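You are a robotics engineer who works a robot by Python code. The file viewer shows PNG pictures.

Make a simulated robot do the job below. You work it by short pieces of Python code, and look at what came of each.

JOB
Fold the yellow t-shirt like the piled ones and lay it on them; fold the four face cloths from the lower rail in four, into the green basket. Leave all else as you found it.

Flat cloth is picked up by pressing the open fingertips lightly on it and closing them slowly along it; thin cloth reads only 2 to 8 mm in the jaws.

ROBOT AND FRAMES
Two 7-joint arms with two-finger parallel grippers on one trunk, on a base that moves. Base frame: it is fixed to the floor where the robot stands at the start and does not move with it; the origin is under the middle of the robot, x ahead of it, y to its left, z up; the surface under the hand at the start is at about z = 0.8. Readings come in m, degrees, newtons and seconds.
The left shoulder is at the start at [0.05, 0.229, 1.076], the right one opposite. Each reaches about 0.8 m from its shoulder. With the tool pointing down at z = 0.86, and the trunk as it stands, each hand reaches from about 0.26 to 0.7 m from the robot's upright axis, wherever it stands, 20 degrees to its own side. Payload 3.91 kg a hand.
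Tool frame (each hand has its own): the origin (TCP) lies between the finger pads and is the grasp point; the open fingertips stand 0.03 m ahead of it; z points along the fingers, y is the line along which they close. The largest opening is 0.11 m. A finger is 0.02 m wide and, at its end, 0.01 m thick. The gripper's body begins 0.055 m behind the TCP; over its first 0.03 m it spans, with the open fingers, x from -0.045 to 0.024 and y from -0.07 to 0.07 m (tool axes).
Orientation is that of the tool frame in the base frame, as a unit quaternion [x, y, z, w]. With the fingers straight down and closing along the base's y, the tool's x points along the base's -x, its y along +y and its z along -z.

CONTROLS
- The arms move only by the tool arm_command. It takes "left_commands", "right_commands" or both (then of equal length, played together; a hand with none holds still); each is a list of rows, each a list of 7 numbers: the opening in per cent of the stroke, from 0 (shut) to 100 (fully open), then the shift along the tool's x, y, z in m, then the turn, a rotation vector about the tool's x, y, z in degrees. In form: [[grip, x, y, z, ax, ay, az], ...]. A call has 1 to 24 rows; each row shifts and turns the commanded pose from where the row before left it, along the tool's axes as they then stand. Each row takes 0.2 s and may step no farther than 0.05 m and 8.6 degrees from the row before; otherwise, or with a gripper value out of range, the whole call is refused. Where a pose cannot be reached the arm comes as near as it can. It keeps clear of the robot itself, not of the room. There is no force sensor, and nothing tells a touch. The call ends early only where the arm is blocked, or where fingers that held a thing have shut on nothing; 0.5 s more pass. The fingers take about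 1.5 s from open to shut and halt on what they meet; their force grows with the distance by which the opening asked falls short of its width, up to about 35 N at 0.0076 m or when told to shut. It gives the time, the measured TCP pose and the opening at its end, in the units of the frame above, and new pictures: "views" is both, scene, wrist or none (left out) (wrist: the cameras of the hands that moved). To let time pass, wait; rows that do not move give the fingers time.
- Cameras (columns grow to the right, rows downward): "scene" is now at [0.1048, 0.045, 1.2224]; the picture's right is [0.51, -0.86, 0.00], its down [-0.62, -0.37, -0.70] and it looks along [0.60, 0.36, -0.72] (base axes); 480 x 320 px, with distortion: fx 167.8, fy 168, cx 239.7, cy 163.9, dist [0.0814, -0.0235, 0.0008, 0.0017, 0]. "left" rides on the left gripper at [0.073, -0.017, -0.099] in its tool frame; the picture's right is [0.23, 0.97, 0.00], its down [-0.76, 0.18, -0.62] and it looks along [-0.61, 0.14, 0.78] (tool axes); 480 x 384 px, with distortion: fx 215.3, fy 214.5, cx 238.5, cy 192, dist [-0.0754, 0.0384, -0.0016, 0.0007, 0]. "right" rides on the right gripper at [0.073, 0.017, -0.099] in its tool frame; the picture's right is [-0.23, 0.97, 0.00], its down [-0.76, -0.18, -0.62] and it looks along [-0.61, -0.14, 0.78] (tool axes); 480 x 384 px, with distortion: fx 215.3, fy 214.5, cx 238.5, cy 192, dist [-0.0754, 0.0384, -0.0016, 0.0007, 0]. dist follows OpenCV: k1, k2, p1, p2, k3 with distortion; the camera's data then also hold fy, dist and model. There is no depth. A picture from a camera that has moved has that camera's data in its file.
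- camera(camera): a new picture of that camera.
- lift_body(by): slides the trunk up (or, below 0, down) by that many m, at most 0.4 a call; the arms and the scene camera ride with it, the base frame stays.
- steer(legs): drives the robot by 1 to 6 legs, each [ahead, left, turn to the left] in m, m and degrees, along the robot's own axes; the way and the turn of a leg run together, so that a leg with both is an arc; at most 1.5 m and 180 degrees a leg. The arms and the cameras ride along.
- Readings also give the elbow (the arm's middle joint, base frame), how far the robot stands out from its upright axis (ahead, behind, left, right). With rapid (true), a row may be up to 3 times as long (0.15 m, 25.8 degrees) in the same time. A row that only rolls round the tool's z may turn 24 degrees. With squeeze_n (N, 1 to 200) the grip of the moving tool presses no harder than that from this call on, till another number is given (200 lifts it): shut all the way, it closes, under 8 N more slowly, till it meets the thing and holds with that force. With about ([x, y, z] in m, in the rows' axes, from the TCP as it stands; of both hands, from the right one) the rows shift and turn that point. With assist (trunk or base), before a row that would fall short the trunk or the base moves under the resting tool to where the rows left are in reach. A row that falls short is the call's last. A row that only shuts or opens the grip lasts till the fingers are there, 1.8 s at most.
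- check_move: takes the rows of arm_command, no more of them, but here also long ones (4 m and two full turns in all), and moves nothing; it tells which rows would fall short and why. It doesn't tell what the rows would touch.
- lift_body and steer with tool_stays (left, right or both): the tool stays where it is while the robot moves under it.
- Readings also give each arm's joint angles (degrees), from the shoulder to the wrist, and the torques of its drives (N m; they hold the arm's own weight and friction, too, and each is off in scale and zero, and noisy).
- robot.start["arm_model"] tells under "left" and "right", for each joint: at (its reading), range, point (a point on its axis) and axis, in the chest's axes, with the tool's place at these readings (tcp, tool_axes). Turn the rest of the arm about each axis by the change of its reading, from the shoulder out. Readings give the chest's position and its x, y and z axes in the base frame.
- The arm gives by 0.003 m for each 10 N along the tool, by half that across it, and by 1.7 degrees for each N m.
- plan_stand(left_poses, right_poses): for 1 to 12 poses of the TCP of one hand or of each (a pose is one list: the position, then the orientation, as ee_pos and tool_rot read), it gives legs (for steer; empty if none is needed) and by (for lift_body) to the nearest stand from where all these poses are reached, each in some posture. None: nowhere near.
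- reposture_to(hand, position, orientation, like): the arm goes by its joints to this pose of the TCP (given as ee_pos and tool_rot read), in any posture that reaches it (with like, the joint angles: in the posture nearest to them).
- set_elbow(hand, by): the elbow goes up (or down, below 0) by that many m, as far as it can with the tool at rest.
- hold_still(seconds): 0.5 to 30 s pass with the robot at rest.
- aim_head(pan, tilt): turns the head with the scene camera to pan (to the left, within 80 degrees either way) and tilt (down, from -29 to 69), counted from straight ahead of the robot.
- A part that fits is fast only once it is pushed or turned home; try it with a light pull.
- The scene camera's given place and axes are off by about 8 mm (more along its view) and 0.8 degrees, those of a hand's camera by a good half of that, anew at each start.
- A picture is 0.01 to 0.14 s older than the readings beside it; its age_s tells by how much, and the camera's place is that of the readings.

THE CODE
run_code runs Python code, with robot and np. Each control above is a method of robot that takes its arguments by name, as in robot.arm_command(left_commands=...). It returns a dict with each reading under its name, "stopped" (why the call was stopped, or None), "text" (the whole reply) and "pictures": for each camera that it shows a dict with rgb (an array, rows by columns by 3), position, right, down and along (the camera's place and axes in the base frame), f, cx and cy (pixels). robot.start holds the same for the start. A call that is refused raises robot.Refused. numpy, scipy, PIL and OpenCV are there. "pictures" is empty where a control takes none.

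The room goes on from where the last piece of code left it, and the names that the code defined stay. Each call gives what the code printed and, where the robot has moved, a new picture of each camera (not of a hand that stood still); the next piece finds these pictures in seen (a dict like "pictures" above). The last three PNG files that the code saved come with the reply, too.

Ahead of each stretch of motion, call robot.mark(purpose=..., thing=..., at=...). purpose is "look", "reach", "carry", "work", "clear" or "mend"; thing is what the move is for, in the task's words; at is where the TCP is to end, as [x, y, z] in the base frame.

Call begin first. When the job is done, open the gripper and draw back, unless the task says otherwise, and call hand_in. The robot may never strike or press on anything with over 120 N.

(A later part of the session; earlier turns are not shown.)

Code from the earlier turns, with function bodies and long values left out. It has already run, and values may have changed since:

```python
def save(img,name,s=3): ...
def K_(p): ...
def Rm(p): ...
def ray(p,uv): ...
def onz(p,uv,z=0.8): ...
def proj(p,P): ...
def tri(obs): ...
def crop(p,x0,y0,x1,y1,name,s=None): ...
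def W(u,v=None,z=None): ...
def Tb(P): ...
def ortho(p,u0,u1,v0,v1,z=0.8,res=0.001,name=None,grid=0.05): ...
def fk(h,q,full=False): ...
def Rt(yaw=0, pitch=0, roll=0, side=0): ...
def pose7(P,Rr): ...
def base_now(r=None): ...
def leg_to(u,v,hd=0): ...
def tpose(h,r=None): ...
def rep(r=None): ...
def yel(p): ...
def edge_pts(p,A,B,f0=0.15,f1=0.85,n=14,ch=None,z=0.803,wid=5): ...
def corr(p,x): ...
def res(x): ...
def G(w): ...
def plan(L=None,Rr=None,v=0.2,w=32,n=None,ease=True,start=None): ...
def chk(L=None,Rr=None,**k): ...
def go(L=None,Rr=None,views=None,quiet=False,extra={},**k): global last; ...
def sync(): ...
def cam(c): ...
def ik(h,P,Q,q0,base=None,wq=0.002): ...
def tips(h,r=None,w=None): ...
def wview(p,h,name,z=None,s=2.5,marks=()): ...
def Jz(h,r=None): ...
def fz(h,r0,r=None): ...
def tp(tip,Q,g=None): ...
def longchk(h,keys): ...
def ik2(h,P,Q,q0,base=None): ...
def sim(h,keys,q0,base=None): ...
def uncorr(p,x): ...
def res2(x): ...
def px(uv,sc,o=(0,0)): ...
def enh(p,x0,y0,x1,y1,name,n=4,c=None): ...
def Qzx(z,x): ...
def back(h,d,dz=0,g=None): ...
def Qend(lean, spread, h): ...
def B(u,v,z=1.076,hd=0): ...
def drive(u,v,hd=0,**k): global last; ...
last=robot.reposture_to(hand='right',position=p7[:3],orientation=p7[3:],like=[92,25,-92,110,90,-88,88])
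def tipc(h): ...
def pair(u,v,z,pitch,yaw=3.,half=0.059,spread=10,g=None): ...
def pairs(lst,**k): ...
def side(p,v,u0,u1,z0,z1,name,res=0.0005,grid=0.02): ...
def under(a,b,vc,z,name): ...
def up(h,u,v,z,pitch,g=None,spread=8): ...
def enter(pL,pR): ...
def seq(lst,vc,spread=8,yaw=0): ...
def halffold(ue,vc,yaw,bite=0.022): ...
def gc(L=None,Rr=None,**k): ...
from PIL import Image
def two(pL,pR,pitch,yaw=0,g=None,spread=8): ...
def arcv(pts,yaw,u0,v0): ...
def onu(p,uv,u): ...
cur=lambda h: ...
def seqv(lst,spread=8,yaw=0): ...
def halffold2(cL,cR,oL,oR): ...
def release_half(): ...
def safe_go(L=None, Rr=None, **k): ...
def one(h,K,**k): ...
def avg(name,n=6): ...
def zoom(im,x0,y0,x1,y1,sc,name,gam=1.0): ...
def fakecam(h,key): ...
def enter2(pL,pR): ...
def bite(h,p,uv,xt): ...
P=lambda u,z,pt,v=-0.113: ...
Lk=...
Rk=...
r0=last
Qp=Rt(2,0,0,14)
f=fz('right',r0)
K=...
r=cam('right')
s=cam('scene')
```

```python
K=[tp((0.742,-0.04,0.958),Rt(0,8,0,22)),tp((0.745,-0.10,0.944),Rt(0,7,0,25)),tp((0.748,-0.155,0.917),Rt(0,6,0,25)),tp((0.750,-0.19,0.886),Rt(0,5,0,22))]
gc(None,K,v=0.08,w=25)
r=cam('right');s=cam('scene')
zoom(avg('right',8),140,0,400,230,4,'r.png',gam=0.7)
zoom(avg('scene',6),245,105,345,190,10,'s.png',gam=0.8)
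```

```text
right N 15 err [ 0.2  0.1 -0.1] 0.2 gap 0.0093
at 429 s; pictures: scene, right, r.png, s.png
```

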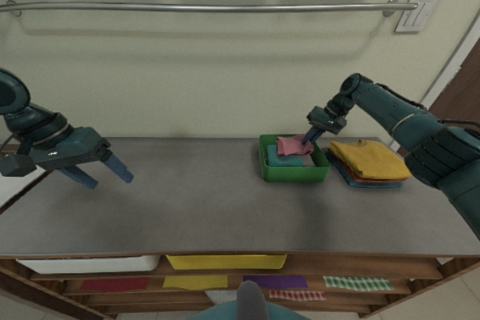

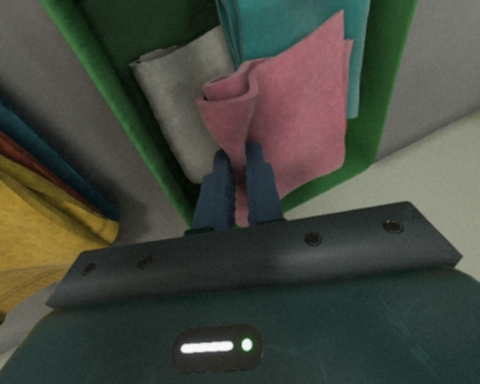

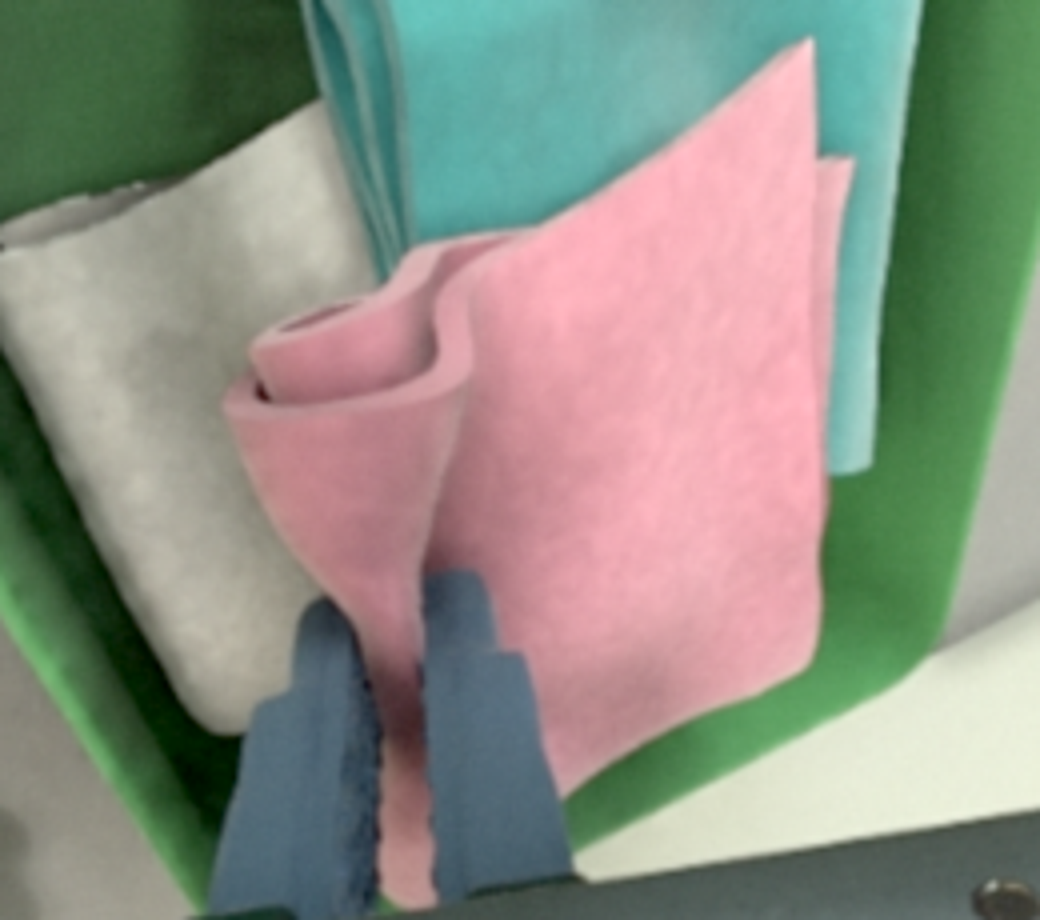

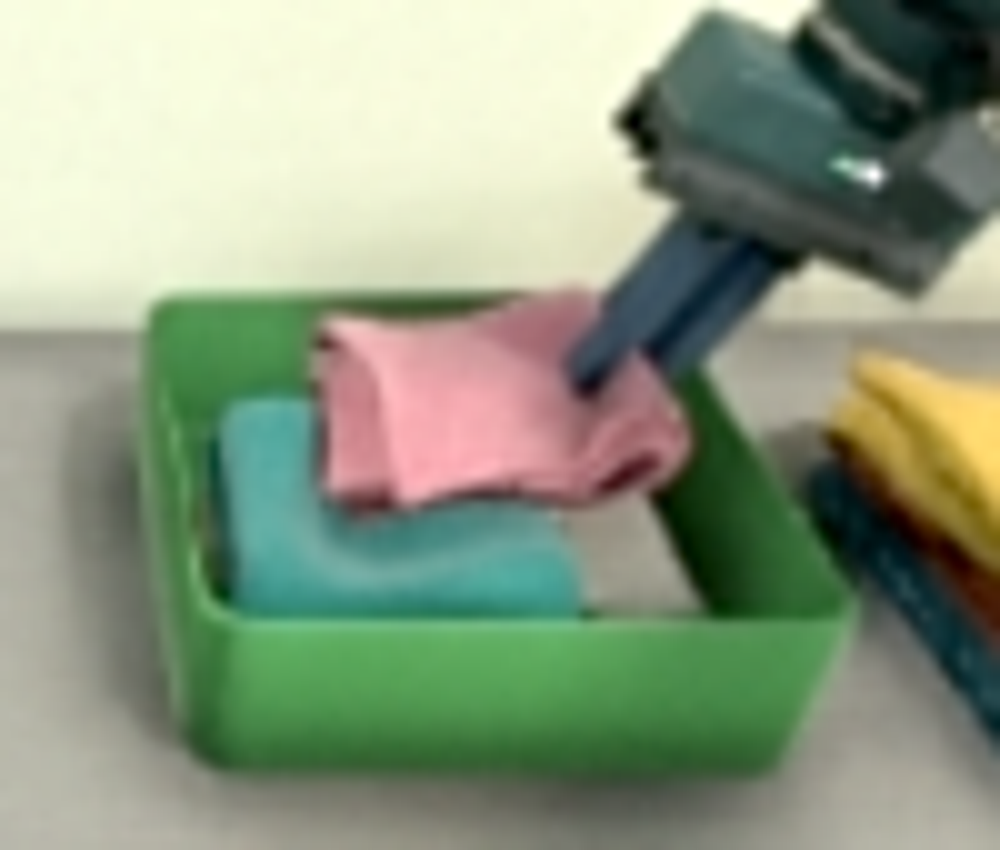

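```python
gc(None,[tp((0.751,-0.197,0.868),Rt(0,5,0,19)),tp((0.751,-0.198,0.853),Rt(0,5,0,16))],v=0.05,w=20)
r=cam('right');s=cam('scene')
zoom(avg('right',8),140,0,400,230,4,'r.png',gam=0.7)
zoom(avg('scene',6),245,105,345,190,10,'s.png',gam=0.8)
```

```text
right N 5 err [ 0.5 -0.  -0.3] 0.5 gap 0.0093
at 430 s; pictures: scene, right, r.png, s.png
```

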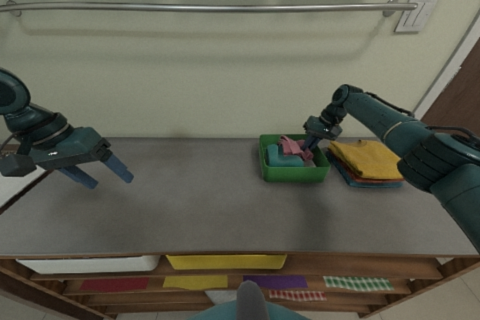

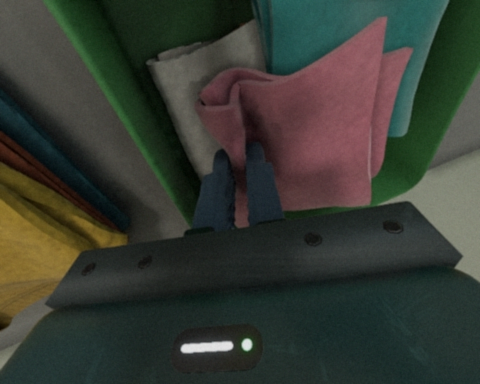

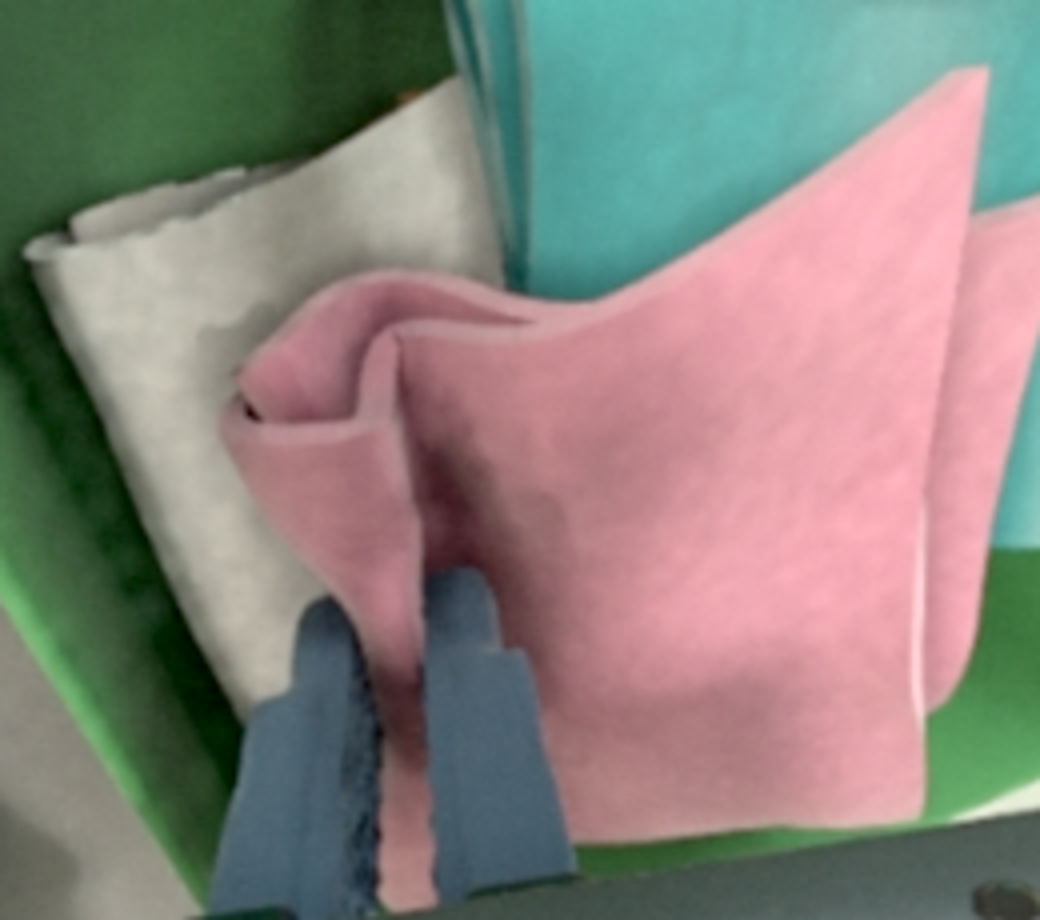

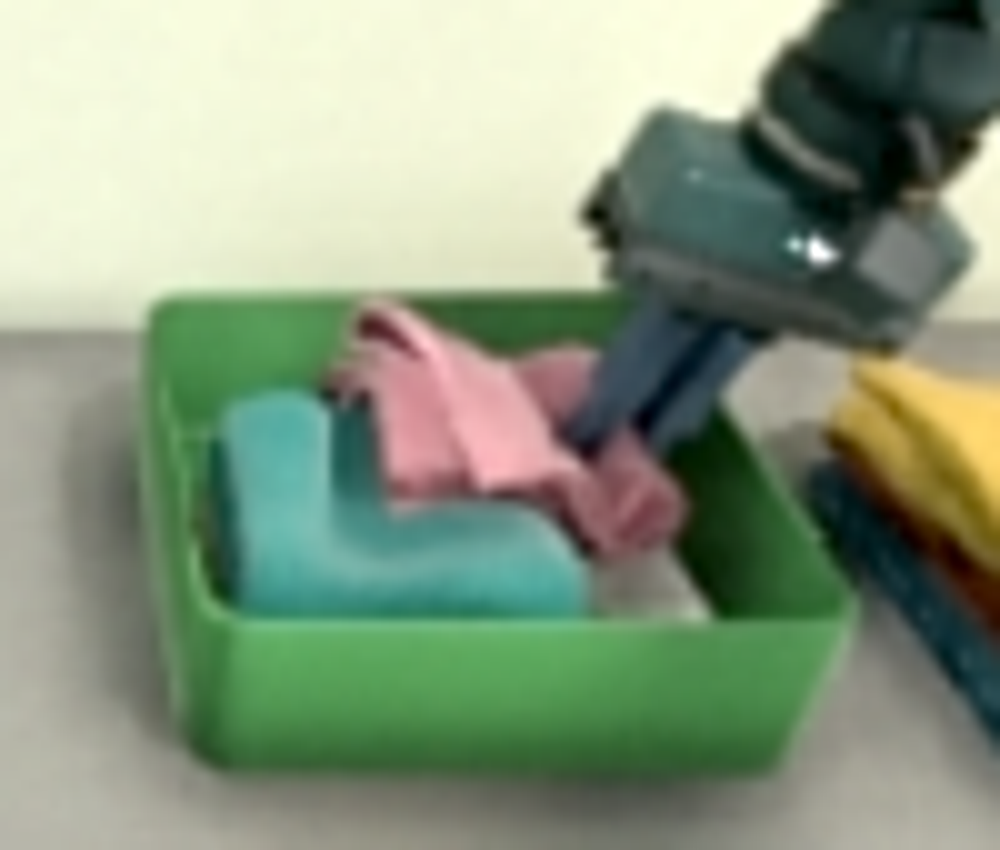

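```python
robot.mark(purpose='clear',thing='pink face cloth',at=list(W(0.66,-0.19,1.0)))
go(None,[back('right',0.005,0,G(0.028))],n=3,ease=False,quiet=True)
gc(None,[back('right',0.045,0,G(0.032)),tp((0.73,-0.205,0.94),Rt(0,8,0,12),G(0.055)),tp((0.685,-0.17,0.98),Rt(0,10,0,6),G(0.085))],v=0.16,w=40)
r=cam('right');s=cam('scene')
zoom(avg('right',8),100,0,400,230,4,'r.png',gam=0.7)
zoom(avg('scene',6),245,115,345,190,10,'s.png',gam=0.8)
ortho(r,0.60,0.88,-0.28,0.0,z=0.872,res=0.0004,name='o.png',grid=0.02);
```

```text
right N 7 err [0.1 0.  0.6] 0.1 gap 0.0852
at 433 s; pictures: scene, right, r.png, s.png, o.png
```

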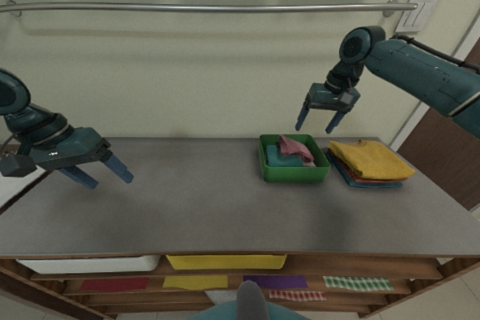

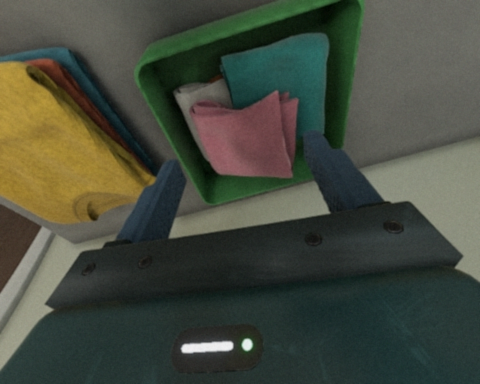

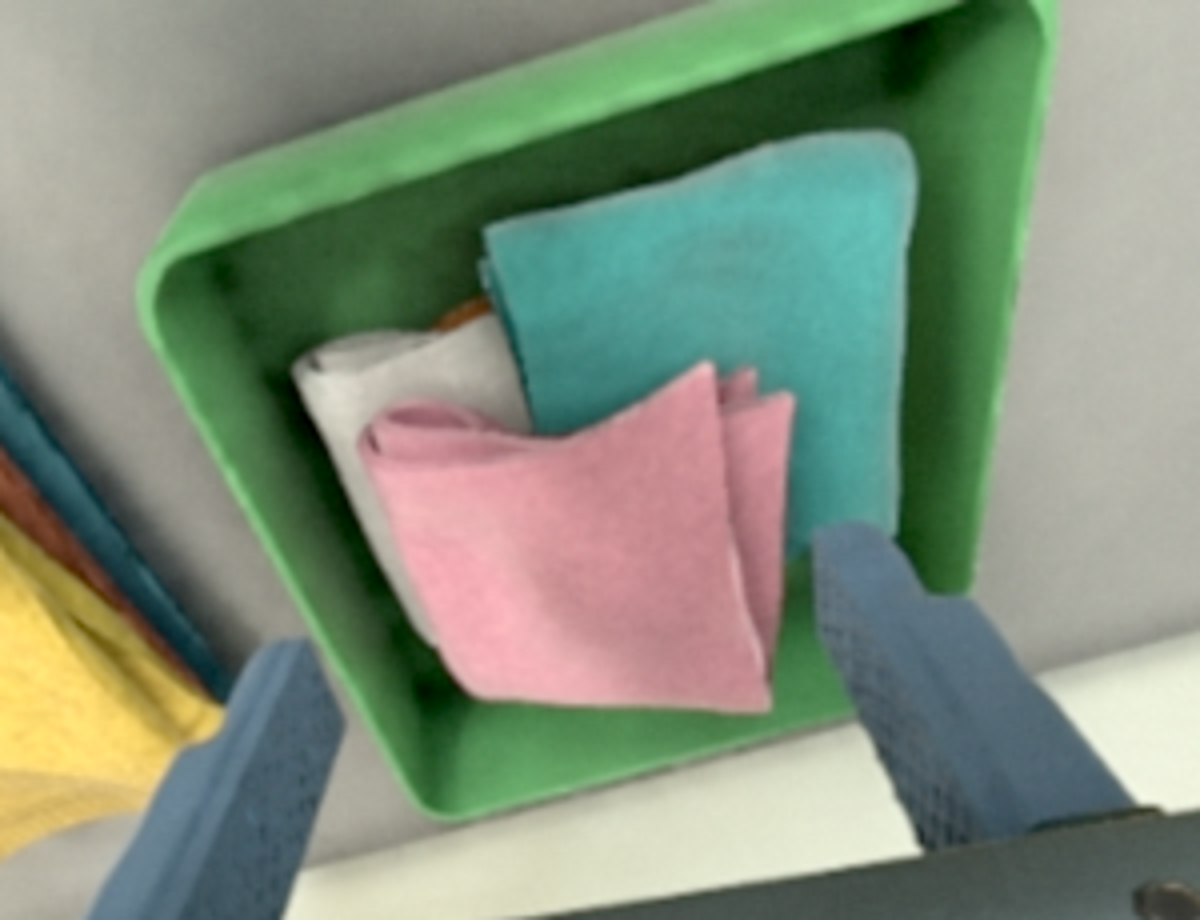

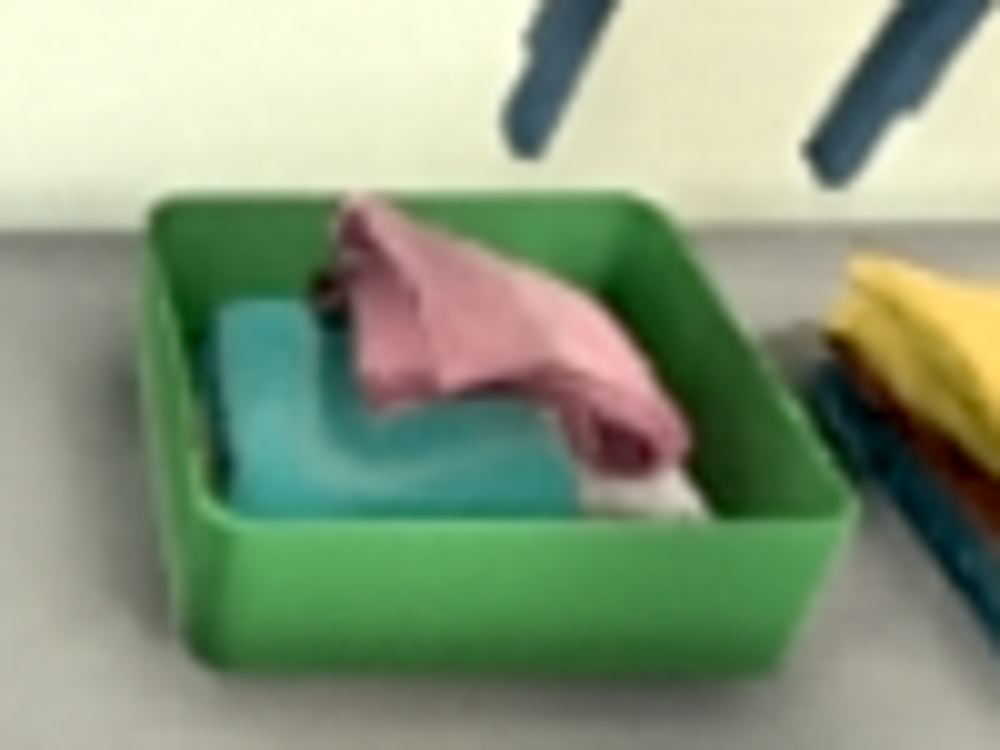

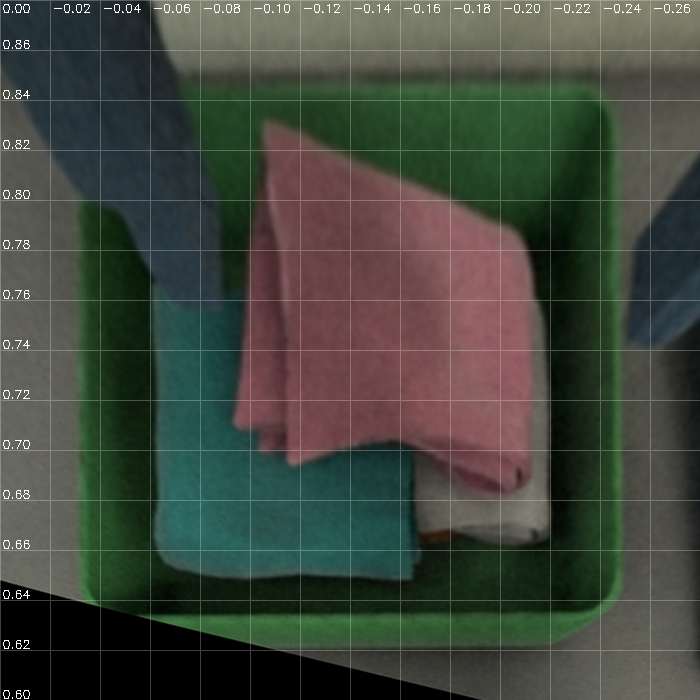

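```python
for nm,a_,b_ in [('far-left top',(355,198),(770,710)),('top near corner',(442,392),(708,360)),('closed near',(690,450),(360,447)),('closed far',(590,300),(470,690)),('teal near-right',(562,425),(486,228))]:
    X,e=tri([(s,px(a_,10,(245,115))),(r,px(b_,4,(100,0)))]);print(nm,Tb(X),e)
zoom(avg('scene',12),315,125,430,200,9,'s.png',gam=0.8)
zoom(avg('right',8),0,30,180,240,5,'r.png',gam=0.8)
Image.fromarray(avg('scene',6).astype('u1')).resize((1200,800),Image.LANCZOS).save('a.png')
```

```text
far-left top [ 0.8129 -0.1104  0.8891] [array([-0. , -0.1]), array([-0.2, -0.2])]
top near corner [ 0.688  -0.1191  0.8844] [array([-0.1, -0.1]), array([-0.3, -0.2])]
closed near [ 0.6986 -0.2166  0.8505] [array([-0.4, -0.2]), array([-1.2, -0.3])]
closed far [ 0.8065 -0.2141  0.8438] [array([-0.1, -0.1]), array([-0.2, -0.1])]
teal near-right [ 0.6477 -0.1563  0.8958] [array([2.8, 1.2]), array([11. ,  3.8])]
at 433 s; pictures: s.png, r.png, a.png
```

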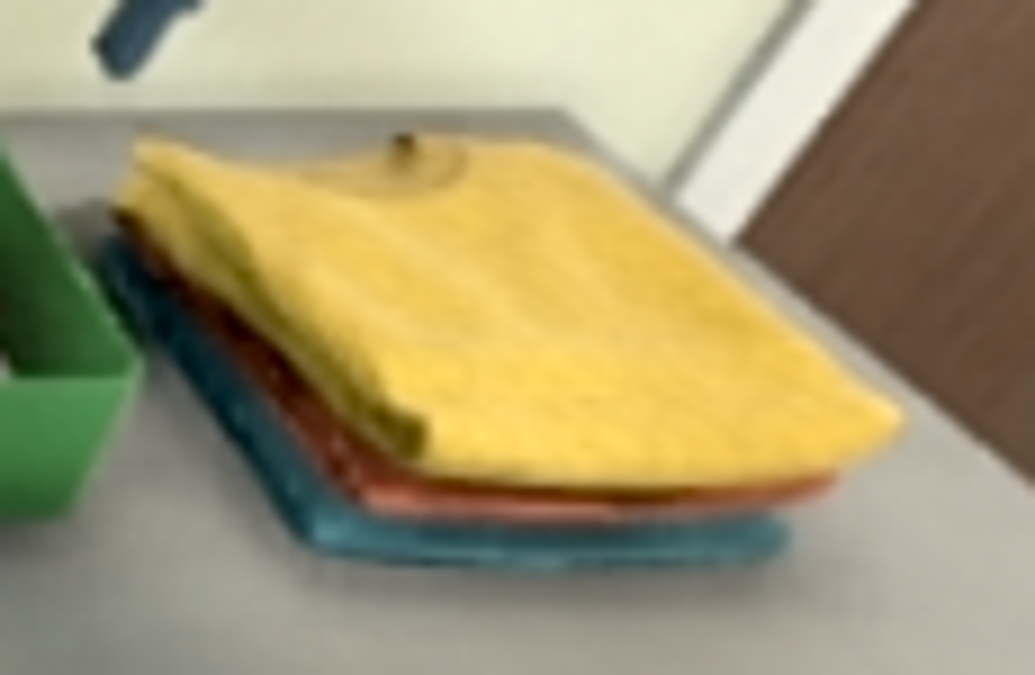

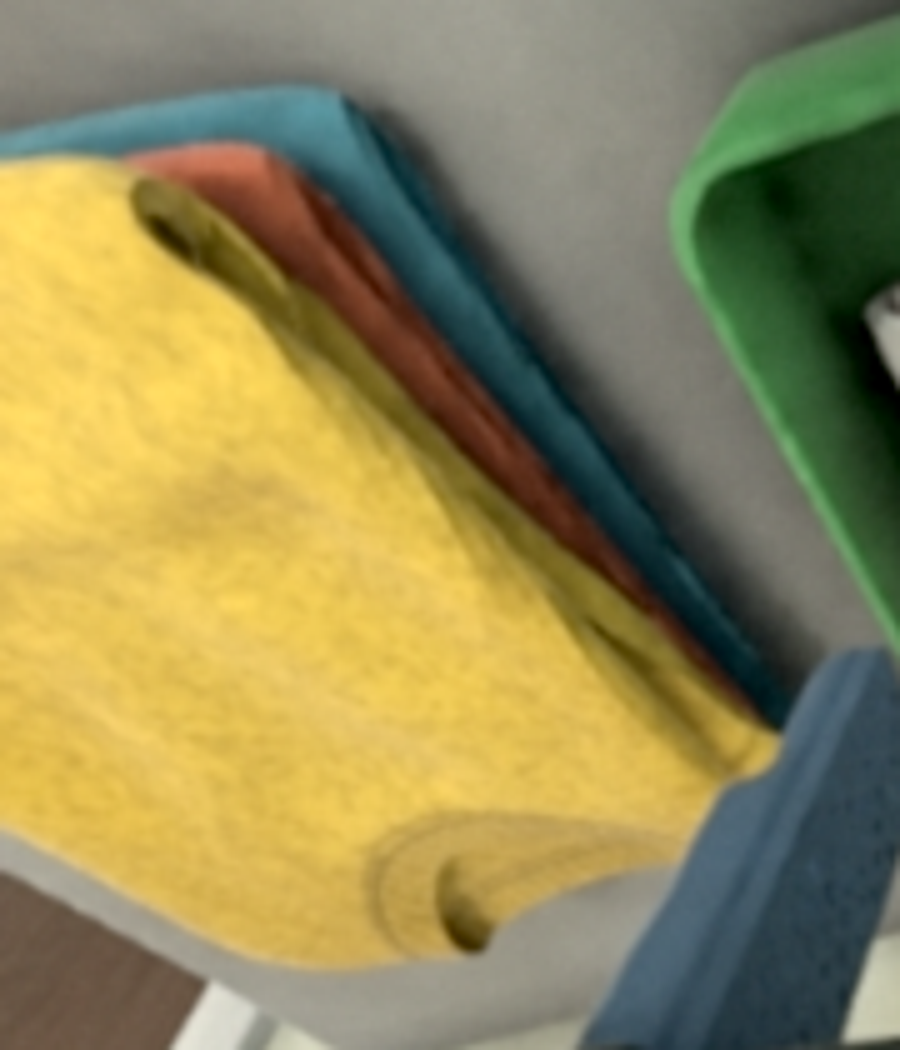

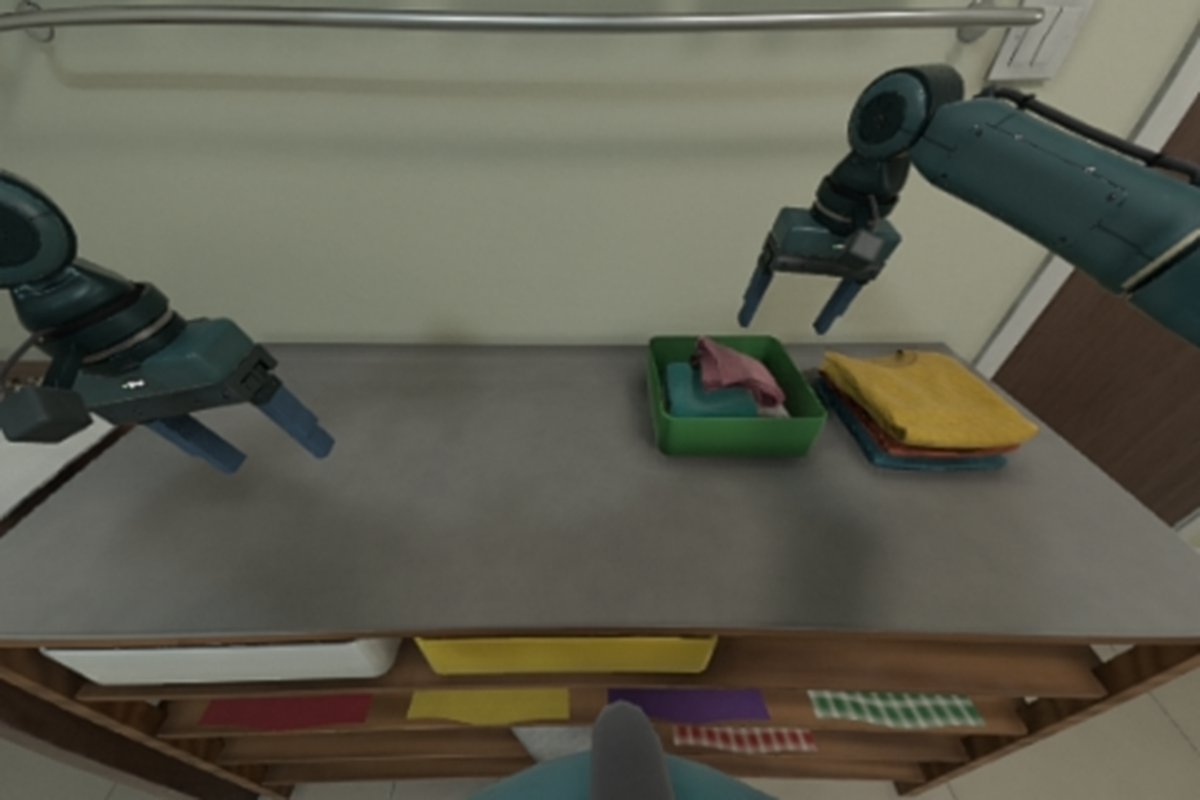

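```python
robot.mark(purpose='clear',thing='green basket',at=list(W(0.49,-0.2,1.02)))
gc([(None,None,100)],[tp((0.49,-0.20,0.99),Rt(0,6,0,4),100)],v=0.2,w=30)
robot.mark(purpose='look',thing='upper rail',at=list(W(0.49,-0.2,1.02)))
last=robot.aim_head(pan=0,tilt=10)
Image.fromarray(avg('scene',8).astype('u1')).resize((1440,960),Image.LANCZOS).save('a.png')
zoom(avg('right',8),120,60,360,230,4,'r.png',gam=0.8)
```

```text
left N 7 err [-0.5 -1.  -0.6] 0.2 gap 0.108
right N 7 err [ 0.7 -0.6 -0.1] 0.3 gap 0.1077
at 436 s; pictures: scene, right, left, a.png, r.png
```

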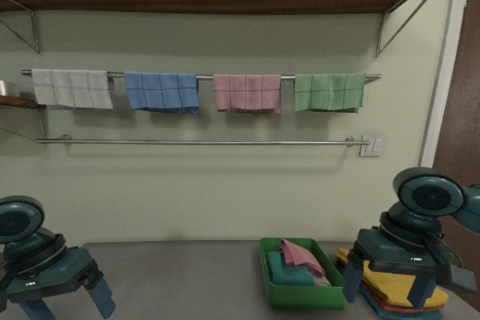

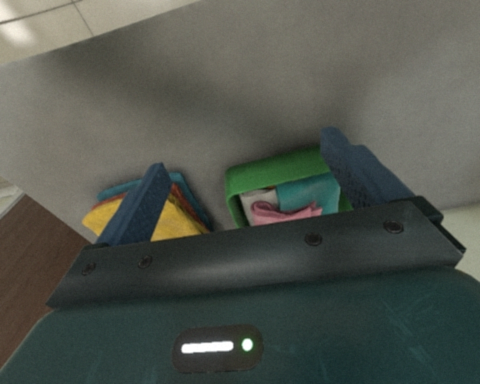

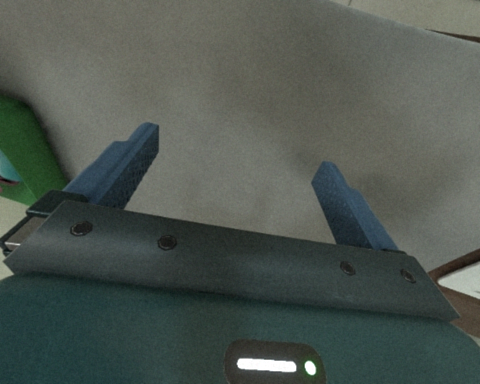

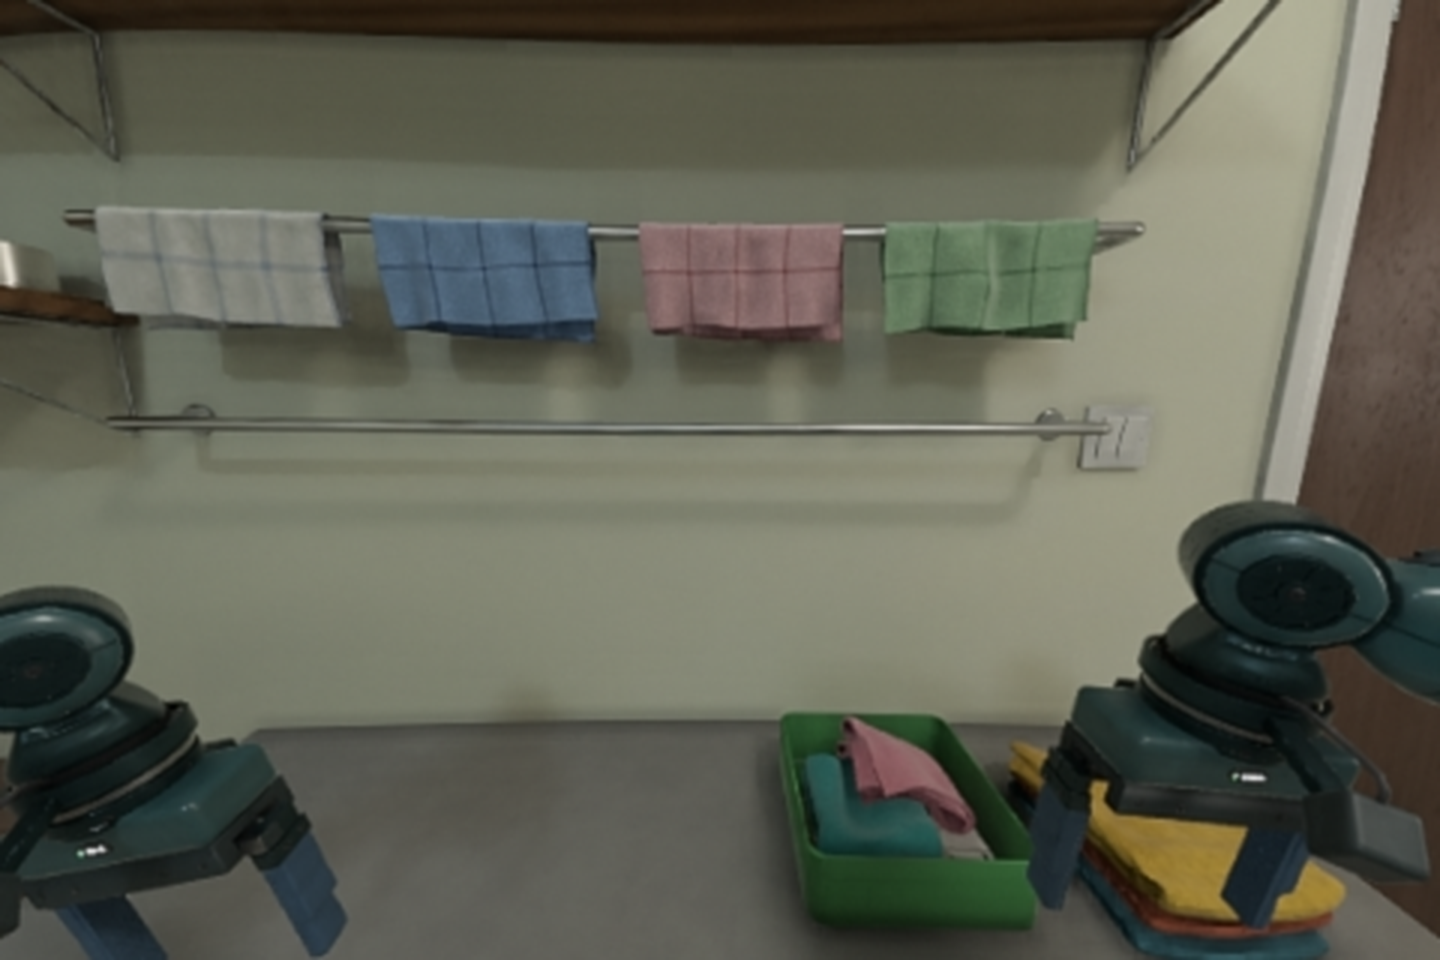

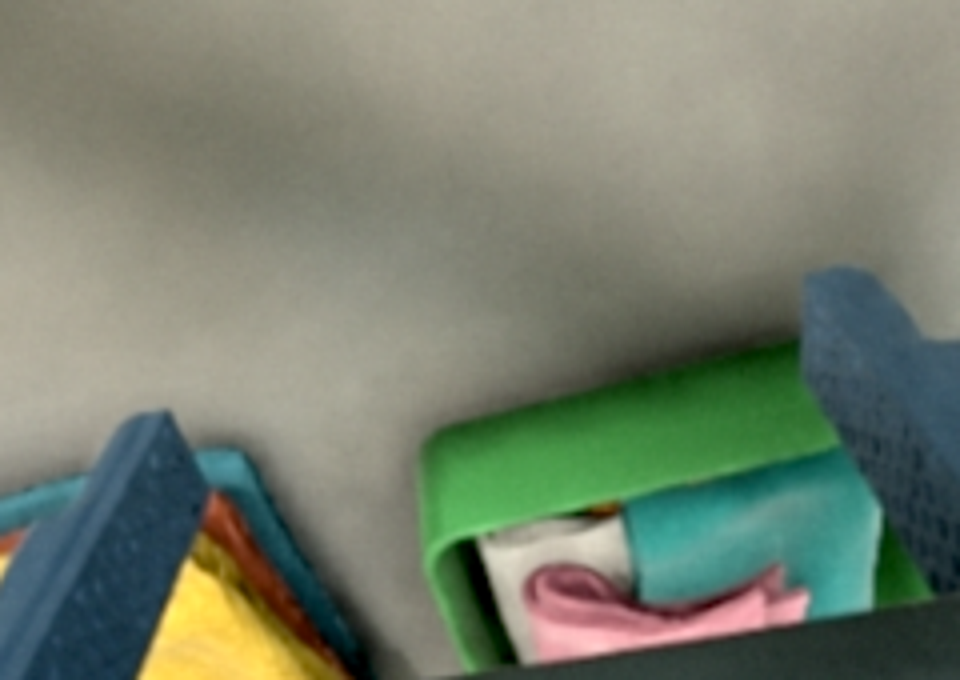

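Request:
hand_in()

```text
Handed in.
```

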